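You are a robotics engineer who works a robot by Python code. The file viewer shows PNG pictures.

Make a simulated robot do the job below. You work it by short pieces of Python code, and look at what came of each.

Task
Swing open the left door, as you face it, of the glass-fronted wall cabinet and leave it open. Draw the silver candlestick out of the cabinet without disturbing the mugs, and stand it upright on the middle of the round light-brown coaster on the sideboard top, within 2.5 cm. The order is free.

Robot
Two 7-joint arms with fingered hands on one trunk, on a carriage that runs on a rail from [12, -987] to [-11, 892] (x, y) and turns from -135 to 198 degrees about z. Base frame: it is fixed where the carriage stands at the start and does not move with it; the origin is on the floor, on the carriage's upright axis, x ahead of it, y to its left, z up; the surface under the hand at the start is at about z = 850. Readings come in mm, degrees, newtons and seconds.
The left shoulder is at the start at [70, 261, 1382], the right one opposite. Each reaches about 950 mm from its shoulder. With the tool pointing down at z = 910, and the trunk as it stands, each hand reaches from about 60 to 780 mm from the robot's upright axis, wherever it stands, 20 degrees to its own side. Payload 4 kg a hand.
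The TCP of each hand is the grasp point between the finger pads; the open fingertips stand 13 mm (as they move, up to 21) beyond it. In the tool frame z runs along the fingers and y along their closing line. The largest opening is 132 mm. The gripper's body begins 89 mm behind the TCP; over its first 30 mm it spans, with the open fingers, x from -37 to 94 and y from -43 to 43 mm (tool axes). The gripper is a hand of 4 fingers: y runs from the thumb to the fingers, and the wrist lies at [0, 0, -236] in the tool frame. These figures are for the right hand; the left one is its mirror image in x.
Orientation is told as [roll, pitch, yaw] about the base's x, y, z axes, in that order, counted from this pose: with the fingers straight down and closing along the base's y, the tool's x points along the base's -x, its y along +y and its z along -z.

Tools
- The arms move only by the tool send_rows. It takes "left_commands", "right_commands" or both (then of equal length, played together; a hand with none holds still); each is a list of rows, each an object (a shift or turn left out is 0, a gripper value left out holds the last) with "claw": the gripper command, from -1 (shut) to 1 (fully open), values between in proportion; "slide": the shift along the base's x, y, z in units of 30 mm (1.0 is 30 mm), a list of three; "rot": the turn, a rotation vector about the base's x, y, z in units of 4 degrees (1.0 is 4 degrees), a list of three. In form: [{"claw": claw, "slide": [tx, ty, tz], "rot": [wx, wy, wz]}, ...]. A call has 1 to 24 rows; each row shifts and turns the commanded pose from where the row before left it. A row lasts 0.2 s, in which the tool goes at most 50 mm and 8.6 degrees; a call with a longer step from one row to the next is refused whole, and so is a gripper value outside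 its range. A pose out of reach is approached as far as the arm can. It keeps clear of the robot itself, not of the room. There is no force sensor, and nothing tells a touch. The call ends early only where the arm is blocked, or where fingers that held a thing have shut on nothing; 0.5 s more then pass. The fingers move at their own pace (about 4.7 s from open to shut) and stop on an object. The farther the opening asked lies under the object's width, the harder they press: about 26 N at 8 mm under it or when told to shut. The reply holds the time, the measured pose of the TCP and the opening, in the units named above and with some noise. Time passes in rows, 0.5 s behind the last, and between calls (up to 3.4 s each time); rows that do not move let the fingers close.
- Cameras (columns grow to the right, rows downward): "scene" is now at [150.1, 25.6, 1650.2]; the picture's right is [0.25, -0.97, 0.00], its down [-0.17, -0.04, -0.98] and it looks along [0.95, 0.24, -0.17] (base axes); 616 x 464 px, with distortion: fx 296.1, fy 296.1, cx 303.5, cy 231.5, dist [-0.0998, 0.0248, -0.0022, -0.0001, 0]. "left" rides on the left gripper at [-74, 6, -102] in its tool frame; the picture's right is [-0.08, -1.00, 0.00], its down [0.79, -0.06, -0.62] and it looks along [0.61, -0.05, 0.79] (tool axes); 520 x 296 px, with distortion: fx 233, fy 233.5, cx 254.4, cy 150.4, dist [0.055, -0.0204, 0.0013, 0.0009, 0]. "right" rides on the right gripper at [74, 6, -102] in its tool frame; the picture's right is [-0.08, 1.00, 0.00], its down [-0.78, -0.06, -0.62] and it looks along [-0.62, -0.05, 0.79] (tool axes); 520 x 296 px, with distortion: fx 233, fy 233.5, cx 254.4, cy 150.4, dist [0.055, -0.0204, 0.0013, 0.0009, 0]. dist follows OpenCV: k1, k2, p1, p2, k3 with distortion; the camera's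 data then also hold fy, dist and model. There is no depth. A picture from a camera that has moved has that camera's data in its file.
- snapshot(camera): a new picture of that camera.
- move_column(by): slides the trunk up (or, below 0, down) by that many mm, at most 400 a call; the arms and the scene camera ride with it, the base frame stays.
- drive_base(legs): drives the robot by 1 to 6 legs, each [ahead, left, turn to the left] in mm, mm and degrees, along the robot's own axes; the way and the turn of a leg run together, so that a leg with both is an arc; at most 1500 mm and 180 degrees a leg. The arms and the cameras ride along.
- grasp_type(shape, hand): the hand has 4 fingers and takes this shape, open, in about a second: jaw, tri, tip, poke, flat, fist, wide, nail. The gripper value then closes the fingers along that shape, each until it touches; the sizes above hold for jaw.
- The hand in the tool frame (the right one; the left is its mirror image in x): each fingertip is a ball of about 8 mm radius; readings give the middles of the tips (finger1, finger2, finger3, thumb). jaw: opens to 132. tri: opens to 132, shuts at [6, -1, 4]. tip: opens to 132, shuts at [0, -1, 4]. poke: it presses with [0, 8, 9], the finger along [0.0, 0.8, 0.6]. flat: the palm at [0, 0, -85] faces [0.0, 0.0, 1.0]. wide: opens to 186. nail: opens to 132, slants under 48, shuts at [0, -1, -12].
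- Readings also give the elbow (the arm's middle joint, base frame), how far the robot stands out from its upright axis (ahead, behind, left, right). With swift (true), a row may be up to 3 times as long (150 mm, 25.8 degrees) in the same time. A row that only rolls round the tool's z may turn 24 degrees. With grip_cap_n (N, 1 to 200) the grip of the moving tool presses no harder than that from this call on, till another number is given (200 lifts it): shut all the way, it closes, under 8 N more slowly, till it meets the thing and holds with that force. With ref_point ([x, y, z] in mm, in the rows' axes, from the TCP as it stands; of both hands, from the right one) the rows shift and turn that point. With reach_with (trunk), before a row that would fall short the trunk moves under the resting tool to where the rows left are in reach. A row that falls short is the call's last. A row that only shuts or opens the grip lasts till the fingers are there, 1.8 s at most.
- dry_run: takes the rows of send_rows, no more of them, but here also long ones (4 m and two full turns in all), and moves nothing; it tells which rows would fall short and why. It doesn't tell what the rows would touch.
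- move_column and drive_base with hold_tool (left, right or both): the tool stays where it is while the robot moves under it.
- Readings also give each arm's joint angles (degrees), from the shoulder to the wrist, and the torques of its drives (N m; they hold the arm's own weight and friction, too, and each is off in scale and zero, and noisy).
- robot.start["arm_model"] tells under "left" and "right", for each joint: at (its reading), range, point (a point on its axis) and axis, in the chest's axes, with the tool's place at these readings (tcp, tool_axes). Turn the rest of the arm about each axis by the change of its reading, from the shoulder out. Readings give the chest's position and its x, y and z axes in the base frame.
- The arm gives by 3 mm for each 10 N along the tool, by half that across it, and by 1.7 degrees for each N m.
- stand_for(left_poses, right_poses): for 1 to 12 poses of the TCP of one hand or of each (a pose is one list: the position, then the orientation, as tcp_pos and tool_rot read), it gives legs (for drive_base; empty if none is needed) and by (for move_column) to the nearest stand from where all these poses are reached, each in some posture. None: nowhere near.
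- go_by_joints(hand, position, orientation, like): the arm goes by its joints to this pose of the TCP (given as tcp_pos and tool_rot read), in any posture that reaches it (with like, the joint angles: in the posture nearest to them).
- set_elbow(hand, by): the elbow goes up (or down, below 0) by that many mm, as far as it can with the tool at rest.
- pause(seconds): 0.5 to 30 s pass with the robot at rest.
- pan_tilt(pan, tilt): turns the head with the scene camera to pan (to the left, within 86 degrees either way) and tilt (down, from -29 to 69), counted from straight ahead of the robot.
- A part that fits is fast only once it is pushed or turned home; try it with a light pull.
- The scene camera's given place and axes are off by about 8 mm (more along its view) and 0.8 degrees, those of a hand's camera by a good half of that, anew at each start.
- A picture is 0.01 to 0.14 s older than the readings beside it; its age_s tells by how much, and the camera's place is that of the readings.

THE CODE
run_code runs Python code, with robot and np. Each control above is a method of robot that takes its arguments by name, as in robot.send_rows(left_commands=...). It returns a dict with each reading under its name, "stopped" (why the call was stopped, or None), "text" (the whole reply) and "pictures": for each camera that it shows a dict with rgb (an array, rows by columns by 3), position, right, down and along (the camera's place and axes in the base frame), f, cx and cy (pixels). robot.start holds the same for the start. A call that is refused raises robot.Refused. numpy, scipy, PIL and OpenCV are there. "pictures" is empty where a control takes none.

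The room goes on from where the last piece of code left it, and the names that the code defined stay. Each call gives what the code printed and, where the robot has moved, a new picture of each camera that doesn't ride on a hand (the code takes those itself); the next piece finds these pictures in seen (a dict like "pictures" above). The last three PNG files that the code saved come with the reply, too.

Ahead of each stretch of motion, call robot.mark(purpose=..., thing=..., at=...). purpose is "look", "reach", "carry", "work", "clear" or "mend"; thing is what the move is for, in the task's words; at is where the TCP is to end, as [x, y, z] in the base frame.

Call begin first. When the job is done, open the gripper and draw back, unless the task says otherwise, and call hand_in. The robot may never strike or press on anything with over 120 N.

Request:
begin()

```text
The code runs in /workdir/runs/start0.
clock: 0.0
left_tcp_pos: [510.1, 436.9, 1562.8]
left_tool_rot: [0.1, 0.0, 0.1]
left_grip_width: 131.6
left_shape: jaw
left_fingertips: [[-23.1, 74.3, 4.8], [0.0, 73.4, 5.0], [23.1, 73.9, 4.8], [-0.1, -76.1, 3.3]]
left_joint angles: [-18.6, 146.7, 18.4, 57.2, -38.8, 108.2, -94.6]
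left_joint torques: [13.93, 6.47, 5.53, -7.18, 0.62, 0.02, -0.03]
left_elbow: [199.8, 457.0, 1671.4]
right_tcp_pos: [478.4, -68.0, 1644.3]
right_tool_rot: [-0.1, -0.1, 0.1]
right_grip_width: 132.0
right_shape: jaw
right_fingertips: [[23.0, 73.7, 4.9], [-0.2, 73.7, 5.7], [-22.9, 74.1, 4.8], [0.1, -75.0, 4.4]]
right_joint angles: [154.8, 2.2, -113.6, 53.5, 153.5, -115.2, -37.9]
right_joint torques: [14.32, 4.34, 1.68, -5.74, -0.82, 0.1, 0.14]
right_elbow: [240.1, -245.5, 1715.4]
trunk travel left (down, up): [-859.0, 81.0]
robot x, y, heading: [-0.2, -0.6, -0.2]
stands out: [608.0, 219.0, 1104.0, 1199.0]
chest position: [0.2, 0.1, 1382.7]
chest axes: [[1.0, 0.0, 0.0], [0.0, 1.0, 0.0], [0.0, 0.0, 1.0]]
head pan, tilt: [14.3, 10.0]
at 0 s; pictures: scene
```

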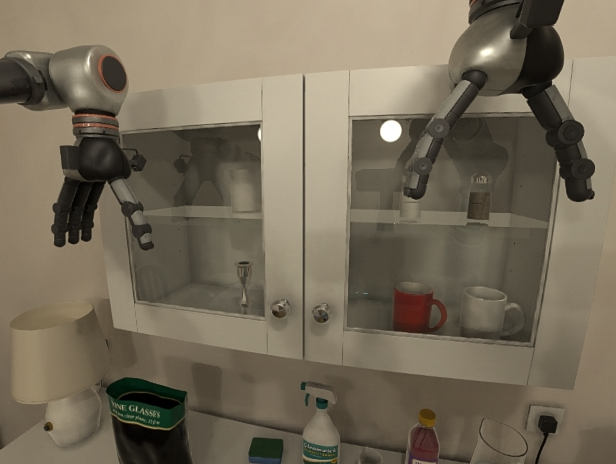

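```python
import cv2, json
from PIL import Image
s=robot.start
print(s.keys())
for k,v in s['pictures'].items():
    print(k,{a:(b if a!='rgb' else b.shape) for a,b in v.items()})
print(s['arm_model'])
print([m for m in dir(robot) if not m.startswith('_')])
def save(p,name,scale=2,crop=None):
    im=p['rgb'] if isinstance(p,dict) else p
    if crop: im=im[crop[1]:crop[3],crop[0]:crop[2]]
    Image.fromarray(cv2.resize(im,None,fx=scale,fy=scale,interpolation=cv2.INTER_CUBIC)).save(name)
P0=s['pictures']['scene']
save(P0,'a.png',2.5)
```

```text
dict_keys(['stopped', 'text', 'clock', 'left_tcp_pos', 'left_tool_rot', 'left_grip_width', 'left_shape', 'left_fingertips', 'left_joint angles', 'left_joint torques', 'left_elbow', 'right_tcp_pos', 'right_tool_rot', 'right_grip_width', 'right_shape', 'right_fingertips', 'right_joint angles', 'right_joint torques', 'right_elbow', 'trunk travel left (down, up)', 'robot x, y, heading', 'stands out', 'chest position', 'chest axes', 'head pan, tilt', 'pictures', 'arm_model'])
scene {'position': array([ 150.1,   25.6, 1650.2]), 'right': array([ 0.2471, -0.969 ,  0.    ]), 'down': array([-0.1687, -0.0431, -0.9847]), 'along': array([ 0.9542,  0.2434, -0.1741]), 'f': 296.1, 'cx': 303.5, 'cy': 231.5, 'fy': 296.1, 'dist': array([-0.0998,  0.0248, -0.0022, -0.0001,  0.    ]), 'model': 'radial', 'age_s': 0.03, 'rgb': (464, 616, 3)}
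right {'position': array([ 406.5,  -62.6, 1746. ]), 'right': array([7.70e-02, 9.97e-01, 8.00e-04]), 'down': array([ 0.7845, -0.0611,  0.6171]), 'along': array([ 0.6153, -0.0468, -0.7869]), 'f': 233.0, 'cx': 254.4, 'cy': 150.4, 'fy': 233.5, 'dist': array([ 0.055 , -0.0204,  0.0013,  0.0009,  0.    ]), 'model': 'radial', 'age_s': 0.039, 'rgb': (296, 520, 3)}
left {'position': array([ 581.7,  443.1, 1664.2]), 'right': array([ 0.0786, -0.9969,  0.0011]), 'down': array([-0.7849, -0.0612,  0.6166]), 'along': array([-0.6147, -0.0494, -0.7872]), 'f': 233.0, 'cx': 254.4, 'cy': 150.4, 'fy': 233.5, 'dist': array([ 0.055 , -0.0204,  0.0013,  0.0009,  0.    ]), 'model': 'radial', 'age_s': 0.013, 'rgb': (296, 520, 3)}
{'left': {'at': [-18.61, 146.68, 18.36, 57.17, -38.75, 108.21, -94.61], 'range': [[-66.0, 170.0], [-23.0, 147.0], [-147.0, 147.0], [2.0, 144.0], [-164.0, 164.0], [-115.0, 115.0], [-172.0, 172.0]], 'point': [[70.0, 187.9, 0.0], [70.0, 261.0, 0.0], [99.8, 322.4, 88.5], [199.3, 457.4, 290.7], [290.2, 484.5, 347.0], [508.1, 437.2, 417.2], [508.1, 437.1, 362.2]], 'axis': [[0.0, -1.0, 0.0], [0.9477, 0.0, -0.3191], [-0.2666, -0.5493, -0.7919], [0.1322, 0.7931, -0.5946], [-0.9468, -0.0766, -0.3127], [-0.0807, 0.9967, -0.0001], [-0.0002, 0.0001, 1.0]], 'slides': [False, False, False, False, False, False, False], 'tcp': [508.1, 437.1, 180.9], 'tool_axes': [[-1.0, -0.0002, -0.0002], [-0.0002, 1.0, -0.0001], [0.0002, -0.0001, -1.0]]}, 'right': {'at': [154.8, 2.22, -113.58, 53.54, 153.46, -115.16, -37.93], 'range': [[-66.0, 170.0], [-23.0, 147.0], [-147.0, 147.0], [2.0, 144.0], [-164.0, 164.0], [-115.0, 115.0], [-172.0, 172.0]], 'point': [[70.0, -188.0, 0.0], [70.0, -261.1, 0.0], [117.6, -265.4, 101.1], [240.4, -246.8, 332.5], [302.9, -189.4, 402.9], [478.9, -68.9, 498.7], [478.9, -68.9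, 443.7]], 'axis': [[0.0, -1.0, 0.0], [0.9048, 0.0, -0.4258], [0.4255, -0.0388, 0.9041], [-0.8226, 0.3998, 0.4043], [0.5562, 0.7135, 0.4262], [0.7887, -0.6148, 0.0], [0.0006, 0.0008, -1.0]], 'slides': [False, False, False, False, False, False, False], 'tcp': [479.0, -68.7, 262.3], 'tool_axes': [[-1.0, 0.0002, -0.0006], [0.0002, 1.0, 0.0008], [0.0006, 0.0008, -1.0]]}}
['Refused', 'start']
at 0 s; pictures: a.png
```

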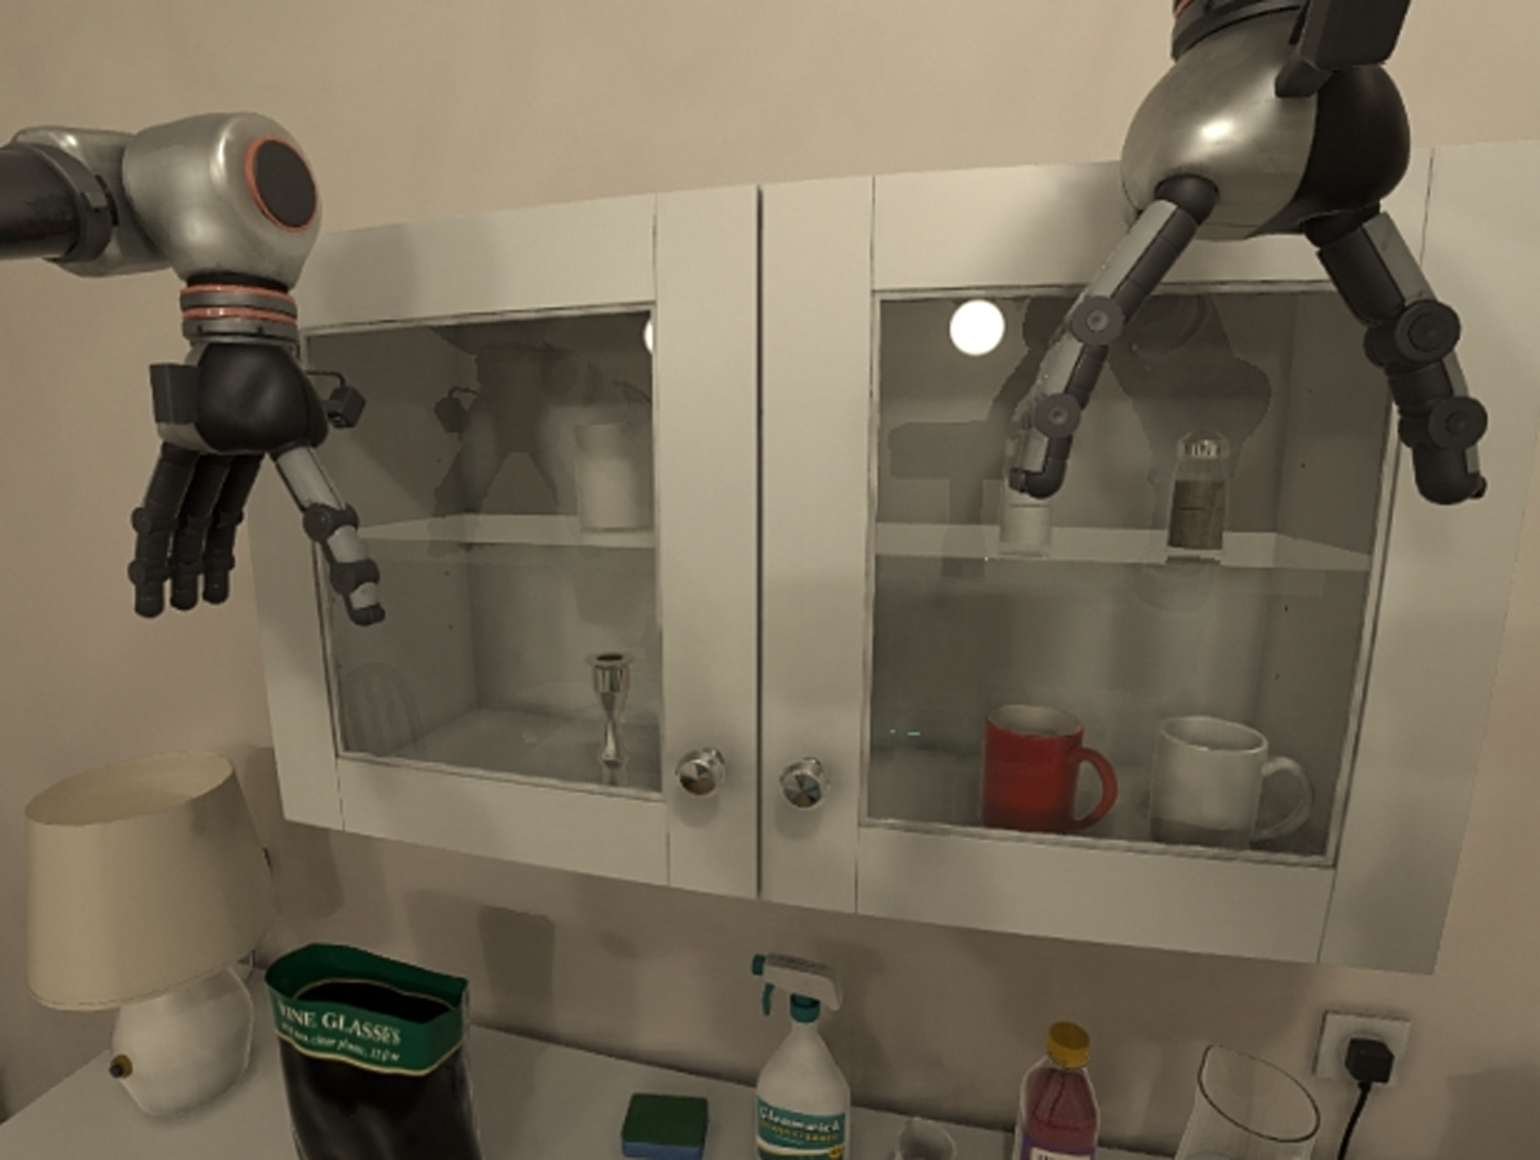

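```python
L0=s['pictures']['left'];R0=s['pictures']['right']
save(L0,'l.png',2.5);save(R0,'r.png',2.5)
robot.mark(purpose="look",thing="round light-brown coaster",at=list(s['left_tcp_pos']))
r=robot.pan_tilt(pan=14.3,tilt=45)
print(r['text'])
```

```text
clock: 1.4
left_tcp_pos: [510.2, 436.9, 1562.8]
left_tool_rot: [0.1, 0.0, 0.1]
left_grip_width: 131.6
left_shape: jaw
left_fingertips: [[-23.1, 74.3, 4.8], [0.0, 73.4, 5.0], [23.1, 73.9, 4.8], [-0.1, -76.1, 3.3]]
left_joint angles: [-18.6, 146.7, 18.4, 57.2, -38.8, 108.2, -94.6]
left_joint torques: [13.74, 6.59, 5.58, -7.13, 0.62, 0.02, -0.06]
left_elbow: [199.8, 457.0, 1671.4]
right_tcp_pos: [478.4, -68.1, 1644.2]
right_tool_rot: [-0.1, -0.1, 0.1]
right_grip_width: 132.0
right_shape: jaw
right_fingertips: [[23.0, 73.7, 4.9], [-0.2, 73.7, 5.7], [-22.9, 74.1, 4.8], [0.1, -75.0, 4.4]]
right_joint angles: [154.8, 2.2, -113.6, 53.5, 153.5, -115.2, -37.9]
right_joint torques: [14.61, 3.9, 1.81, -6.17, -0.8, 0.13, 0.12]
right_elbow: [240.1, -245.5, 1715.4]
trunk travel left (down, up): [-859.0, 81.0]
robot x, y, heading: [-0.2, -0.6, -0.2]
stands out: [608.0, 218.0, 1104.0, 1199.0]
chest position: [0.2, 0.1, 1382.7]
chest axes: [[1.0, 0.0, 0.0], [0.0, 1.0, 0.0], [0.0, 0.0, 1.0]]
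head pan, tilt: [14.3, 45.0]
at 1 s; pictures: scene, l.png, r.png
```

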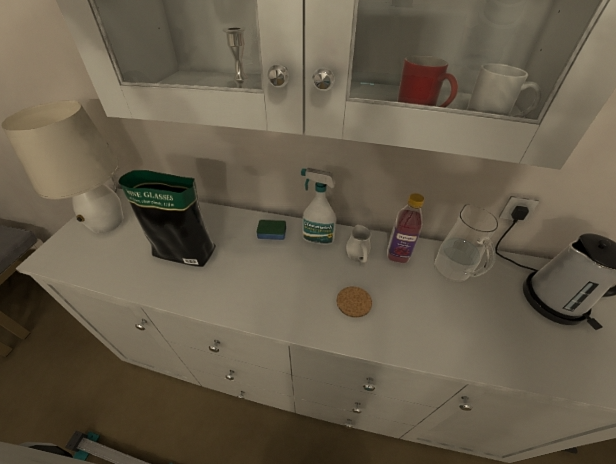

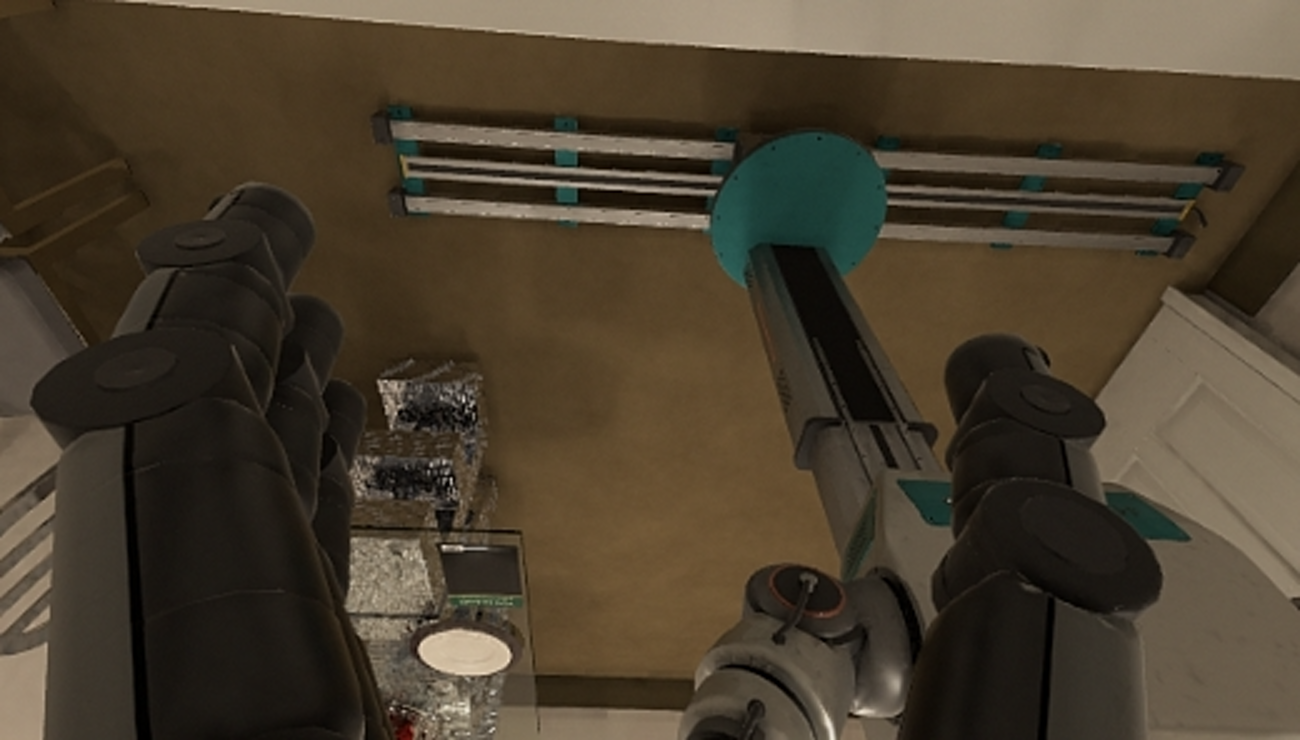

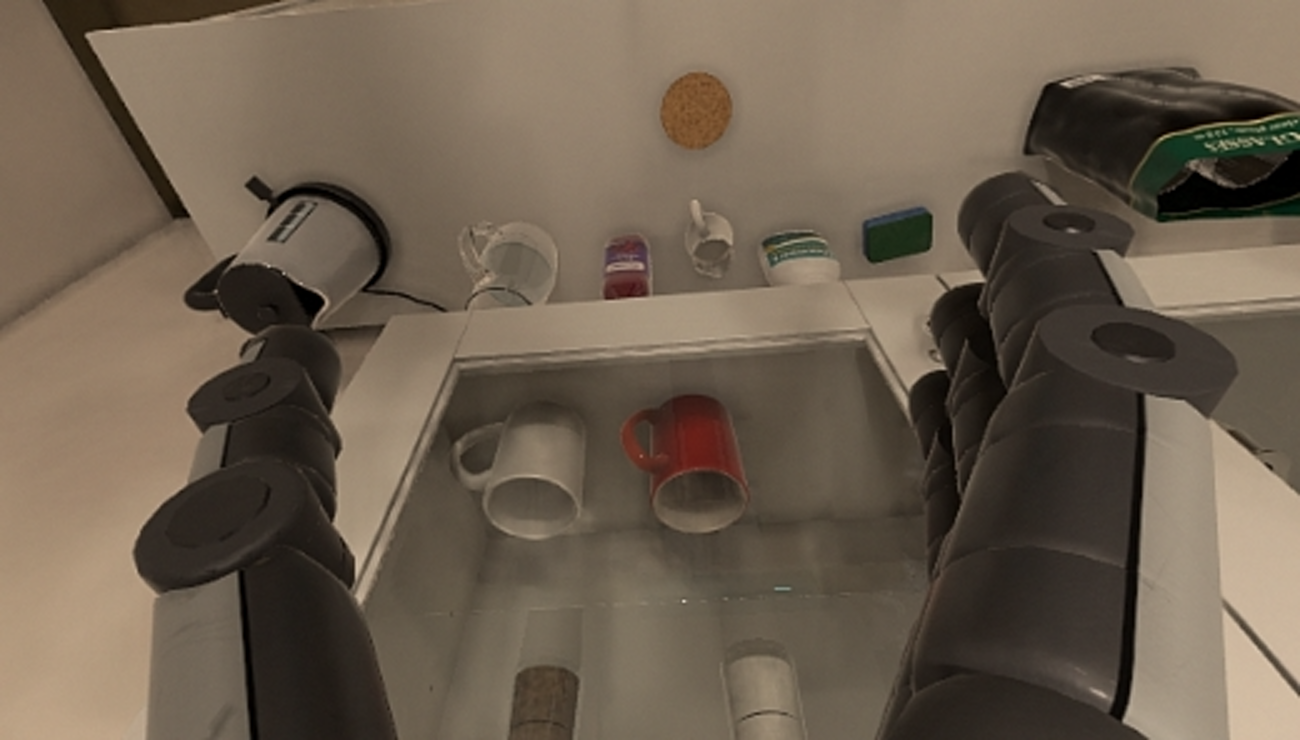

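```python
P1=seen['scene']
print({a:b for a,b in P1.items() if a!='rgb'})
def K(p): return np.array([[p['f'],0,p['cx']],[0,p.get('fy',p['f']),p['cy']],[0,0,1]])
def Rm(p): return np.array([p['right'],p['down'],p['along']]).T
def ray(p,u,v):
    x=cv2.undistortPointsIter(np.array([[[u,v]]],float),K(p),np.array(p['dist']),None,None,(3,100,1e-9))[0,0]
    d=Rm(p)@np.array([x[0],x[1],1]);return np.array(p['position']),d/np.linalg.norm(d)
def proj(p,X):
    X=np.atleast_2d(np.array(X,float));c=(X-p['position'])@Rm(p)
    return cv2.projectPoints(c,np.zeros(3),np.zeros(3),K(p),np.array(p['dist']))[0][:,0]
def tri(*obs):
    A=np.zeros((3,3));b=np.zeros(3)
    for p,u,v in obs:
        o,d=ray(p,u,v);M=np.eye(3)-np.outer(d,d);A+=M;b+=M@o
    X=np.linalg.solve(A,b)
    return X.round(1),[(proj(p,X)[0]-[u,v]).round(1) for p,u,v in obs]
def onplane(p,u,v,ax,val):
    o,d=ray(p,u,v);return (o+d*(val-o[ax])/d[ax]).round(1)
def zoom(p,name,crop,scale=6,step=10,gain=1.0):
    im=p['rgb'][crop[1]:crop[3],crop[0]:crop[2]]
    im=np.clip(im.astype(float)*gain,0,255).astype(np.uint8)
    im=cv2.resize(im,None,fx=scale,fy=scale,interpolation=cv2.INTER_CUBIC).copy()
    for u in range((crop[0]//step+1)*step,crop[2],step):
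        x=int((u-crop[0]+.5)*scale);cv2.line(im,(x,0),(x,8),(255,255,0),1);cv2.putText(im,str(u),(x-12,20),0,.4,(255,255,0),1)
        for v in range((crop[1]//step+1)*step,crop[3],step):
            cv2.circle(im,(x,int((v-crop[1]+.5)*scale)),1,(0,255,255),-1)
    for v in range((crop[1]//step+1)*step,crop[3],step):
        y=int((v-crop[1]+.5)*scale);cv2.line(im,(0,y),(8,y),(255,255,0),1);cv2.putText(im,str(v),(10,y+4),0,.4,(255,255,0),1)
    Image.fromarray(im).save(name)
zoom(P1,'a.png',(0,0,616,464),2.5,20,1.3)
zoom(R0,'b.png',(100,0,420,296),4,10,1.3)
zoom(P1,'c.png',(200,0,400,150),7,10,1.3)
```

```text
{'position': array([ 136. ,   22. , 1589.6]), 'right': array([ 0.2471, -0.969 ,  0.    ]), 'down': array([-0.6854, -0.1748, -0.7069]), 'along': array([ 0.685 ,  0.1747, -0.7073]), 'f': 296.1, 'cx': 303.5, 'cy': 231.5, 'fy': 296.1, 'dist': array([-0.0998,  0.0248, -0.0022, -0.0001,  0.    ]), 'model': 'radial', 'age_s': 0.046}
at 1 s; pictures: a.png, b.png, c.png
```

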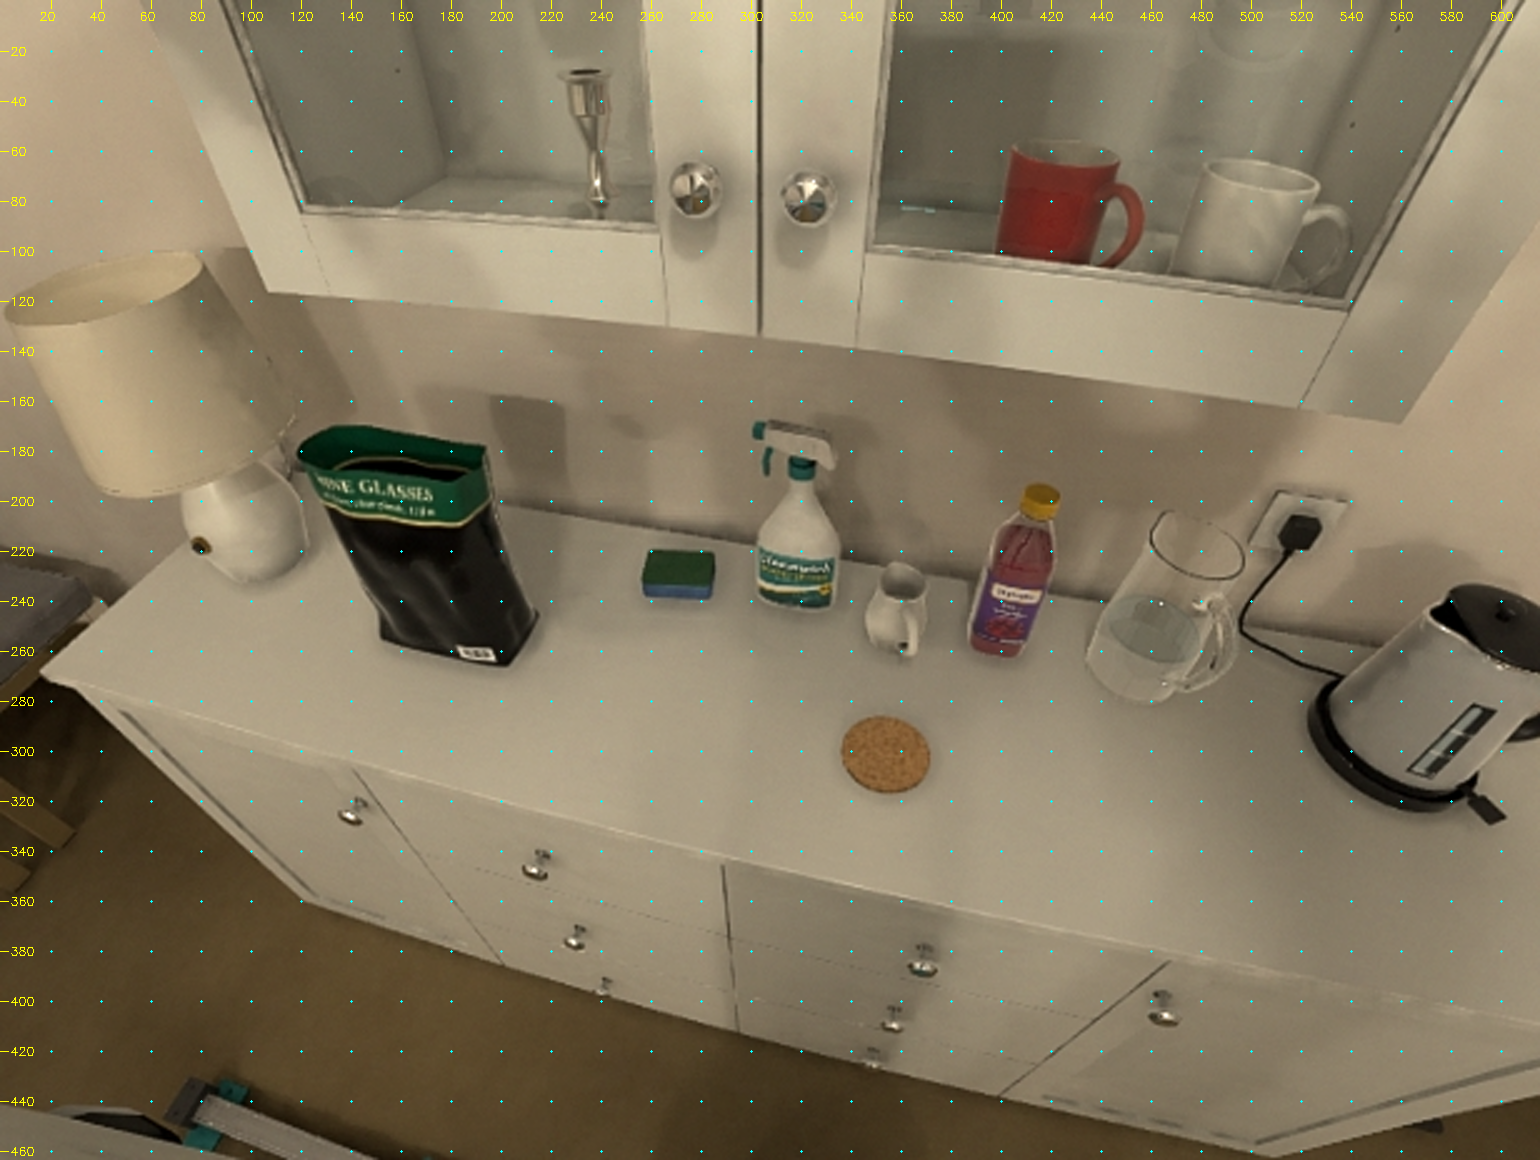

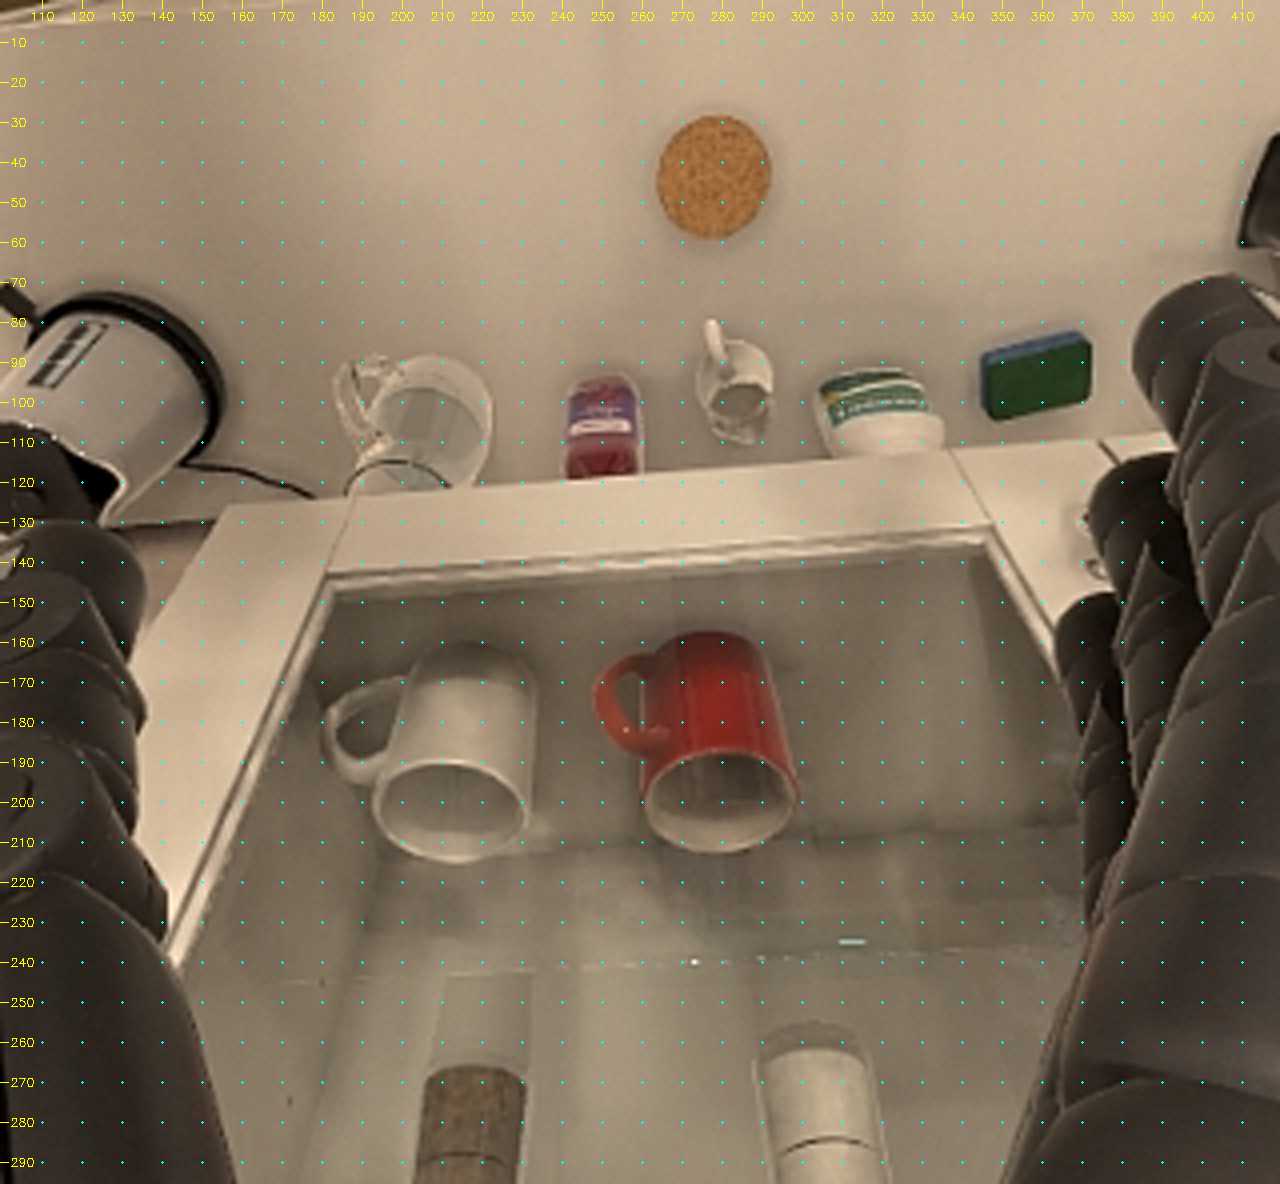

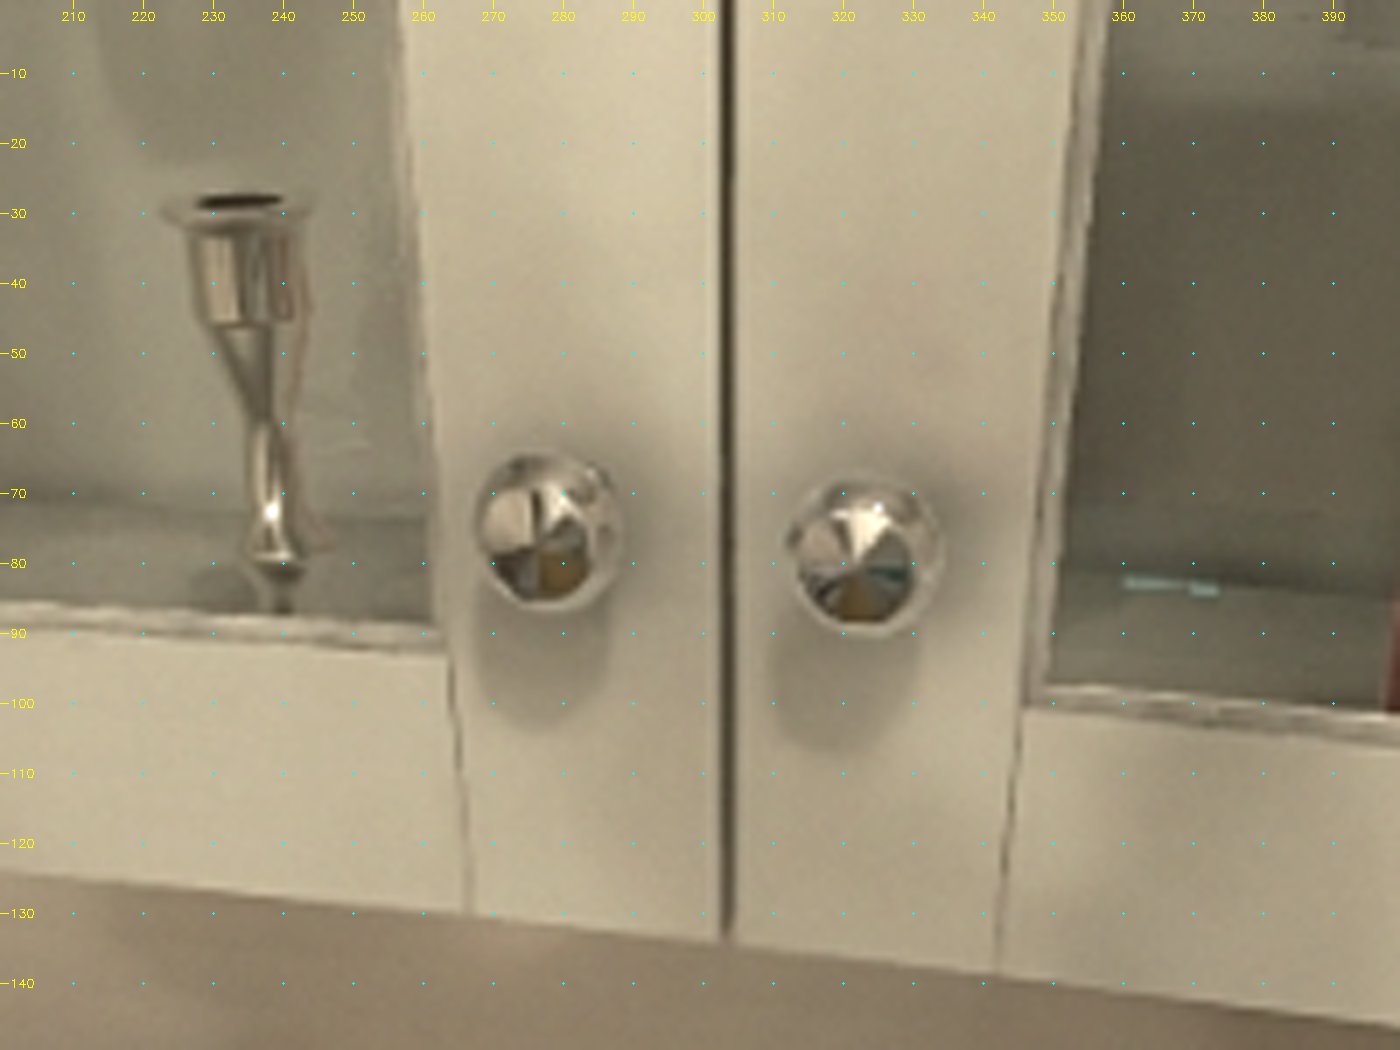

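```python
f=lambda x,y:(x/2.5-.5,y/2.5-.5)
print('coaster',tri((P1,353.8,301.3),(R0,278,43.5)))
print('gap bottom',tri((P1,303.3,134.3),(R0,374,109.3),(P0,*f(759,897))))
print('R door br',tri((P1,559.5,168.5),(R0,155.5,126),(P0,*f(1434,973))))
print('R stile',tri((P1,342.2,138.8),(R0,337,111.6),(P0,*f(856,914))))
print('R stile2',tri((P1,519,162.5),(R0,187.5,123.5),(P0,*f(1322,963))))
print('R win bl',tri((P1,345.7,100.5),(R0,347.5,130.7),(P0,*f(859,826))))
print('R win br',tri((P1,539,123.5),(R0,181,143),(P0,*f(1337,868))))
print('red mug',tri((P1,425.5,60.5),(R0,279.5,200),(P0,*f(1035,720))))
print('wh mug',tri((P1,504,70.5),(R0,212,202),(P0,*f(1213,733))))
print('knob',tri((P1,276.3,77.7),(P0,*f(699,773))))
print('cand top',tri((P1,233.7,28.3),(P0,*f(609,657))))
print('L bl',tri((P1,107,116),(P0,*f(286,820))))
print('coaster',onplane(P1,353.8,301.3,2,855),onplane(R0,278,43.5,2,855))
for uv in [(16,269),(289,342),(465,382),(610,409)]: print('edge',onplane(P1,*uv,2,850))
for uv in [(200,201),(300,216),(560,256)]: print('back',onplane(P1,*uv,2,850))
zoom(P0,'a.png',(90,60,350,380),4,10,1.3)
```

```text
coaster (array([6.368e+02, 2.000e-01, 8.166e+02]), [array([-2.3, -1.3]), array([-2. , -0.5])])
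gap bottom (array([ 651.4,  156. , 1316.5]), [array([-1.1,  2.5]), array([-2.8, -1.5]), array([-0.9, -5. ])])
R door br (array([ 651.8, -305.3, 1318.5]), [array([-4.5,  3.2]), array([-6.4, -2.3]), array([-6.7, -6.5])])
R stile (array([ 648.5,   80.8, 1317.7]), [array([-1.8,  2.9]), array([-3.6, -2. ]), array([-1.5, -6.2])])
R stile2 (array([ 650.2, -235.2, 1319. ]), [array([-3.7,  3.1]), array([-5.9, -2.4]), array([-5.9, -6.6])])
R win bl (array([ 647.3,   80.2, 1390.8]), [array([-1.6,  3.1]), array([-3.4, -2.1]), array([-1.2, -5.7])])
R win br (array([ 647.7, -231. , 1392.4]), [array([-4.7,  3.7]), array([-7.2, -2.7]), array([-6.3, -6.4])])
red mug (array([ 769.4,  -48.5, 1437.7]), [array([-1.7,  2.4]), array([-4.1, -2.5]), array([-2.7, -4.6])])
wh mug (array([ 767.2, -187. , 1436.2]), [array([-3.4,  2.3]), array([-5.5, -2.1]), array([-3.7, -4.1])])
knob (array([ 546.1,  165.1, 1457.2]), [array([ 0.2, -0. ]), array([-0.2, -0. ])])
cand top (array([ 621.4,  257.6, 1502.8]), [array([-0.5, -0. ]), array([ 0.4, -0. ])])
L bl (array([ 542.3,  497.8, 1375.7]), [array([-0.7,  0. ]), array([ 0.7, -0.1])])
coaster [609.2  -5.8 855. ] [629.6   4.8 855. ]
edge [ 436.1 1099.   850. ]
edge [448.8 140.7 850. ]
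edge [ 447.1 -303.4  850. ]
edge [ 454.6 -641.2  850. ]
back [916.5 647.4 850. ]
back [928.2 237.5 850. ]
back [ 953.3 -690.   850. ]
at 1 s; pictures: a.png
```

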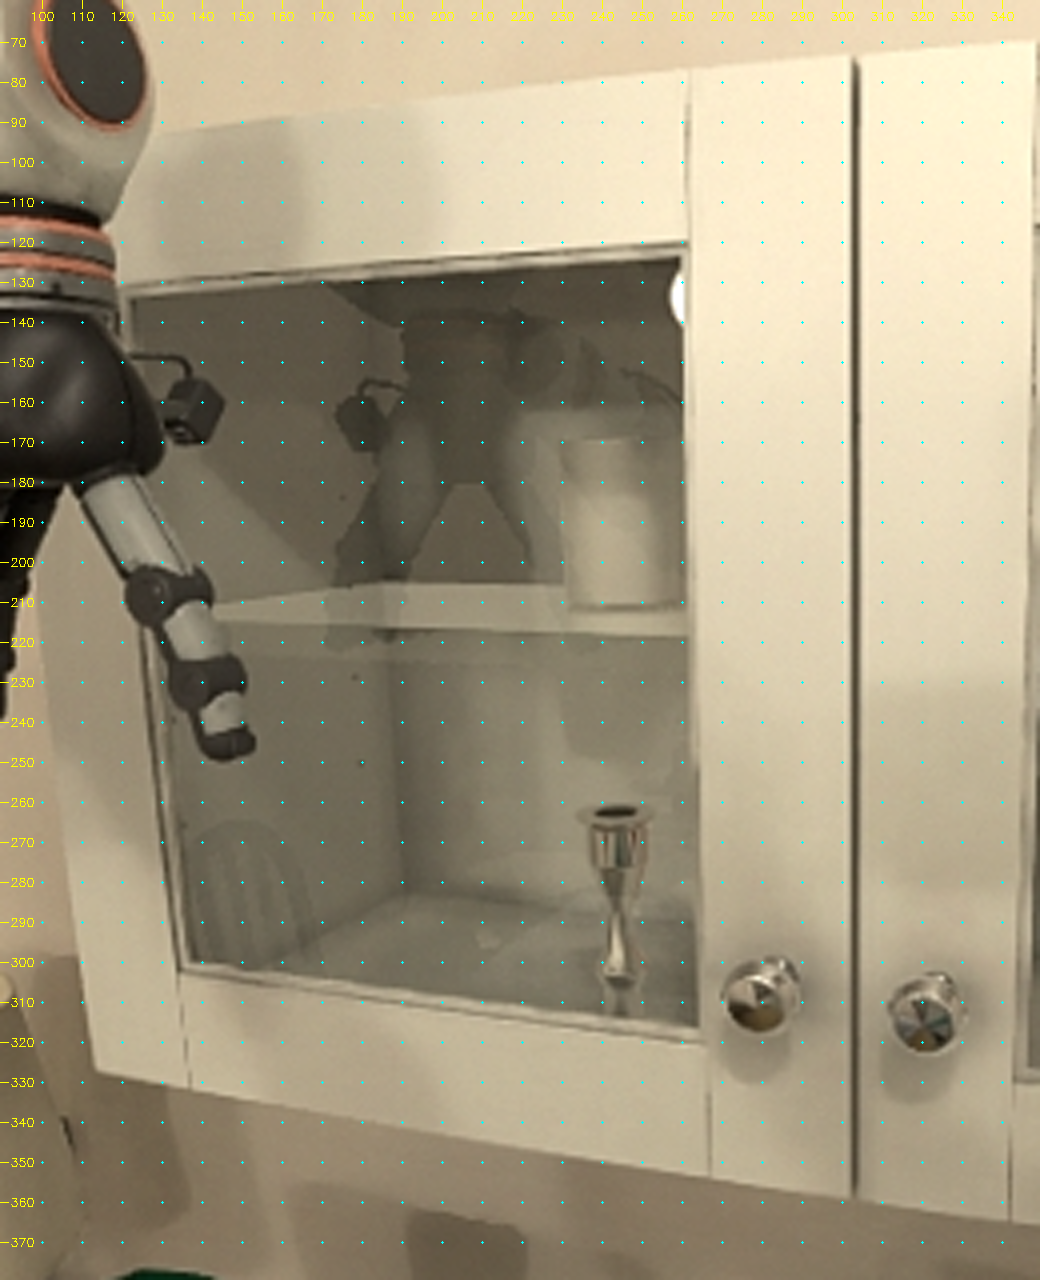

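```python
from scipy.spatial.transform import Rotation as Rot
from scipy.optimize import least_squares
RD=np.diag([-1.,1,-1])
def rpy2R(rpy): return Rot.from_euler('xyz',rpy,degrees=True).as_matrix()@RD
def R2rpy(R): return Rot.from_matrix(R@RD).as_euler('xyz',degrees=True)
def tips(st,h): return np.array(st[h+'_tcp_pos'])+np.array(st[h+'_fingertips'])@rpy2R(st[h+'_tool_rot']).T
def overlay(p,pts,name,crop,scale=6,rad=None,gain=1.5):
    zoom(p,name,crop,scale,10,gain)
    im=np.array(Image.open(name)).copy()
    for X in np.atleast_2d(pts):
        u,v=proj(p,X)[0]
        rr=3 if rad is None else int(rad*p['f']/((X-p['position'])@p['along'])*scale)
        cv2.circle(im,(int((u-crop[0]+.5)*scale),int((v-crop[1]+.5)*scale)),abs(rr),(255,0,0),1)
    Image.fromarray(im).save(name)
print(proj(P0,tips(s,'left')),proj(P0,tips(s,'right')),proj(R0,tips(s,'right')),proj(L0,tips(s,'left')))
overlay(P0,tips(s,'left'),'a.png',(30,130,180,270),7,8,1.8)
overlay(P0,tips(s,'right'),'b.png',(390,100,616,230),6,8,1.8)
overlay(R0,tips(s,'right'),'c.png',(0,0,520,296),3,8,1.6)
```

```text
[[ 91.48558401 234.01995838]
 [ 79.94651329 236.5210717 ]
 [ 66.81447995 238.94344111]
 [149.42948977 240.60679356]] [[399.67170534 190.99086405]
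 [398.16815652 190.89553472]
 [396.59669638 189.31735644]
 [550.64922557 192.44412312]] [[408.71313387  82.05159156]
 [393.19767609 123.93163624]
 [383.47144094 157.83154375]
 [120.07040276 143.20618295]] [[ 99.13317082  82.52278836]
 [116.11650927 125.08231183]
 [126.4806729  158.84282441]
 [393.14617873 143.97120752]]
at 1 s; pictures: a.png, b.png, c.png
```

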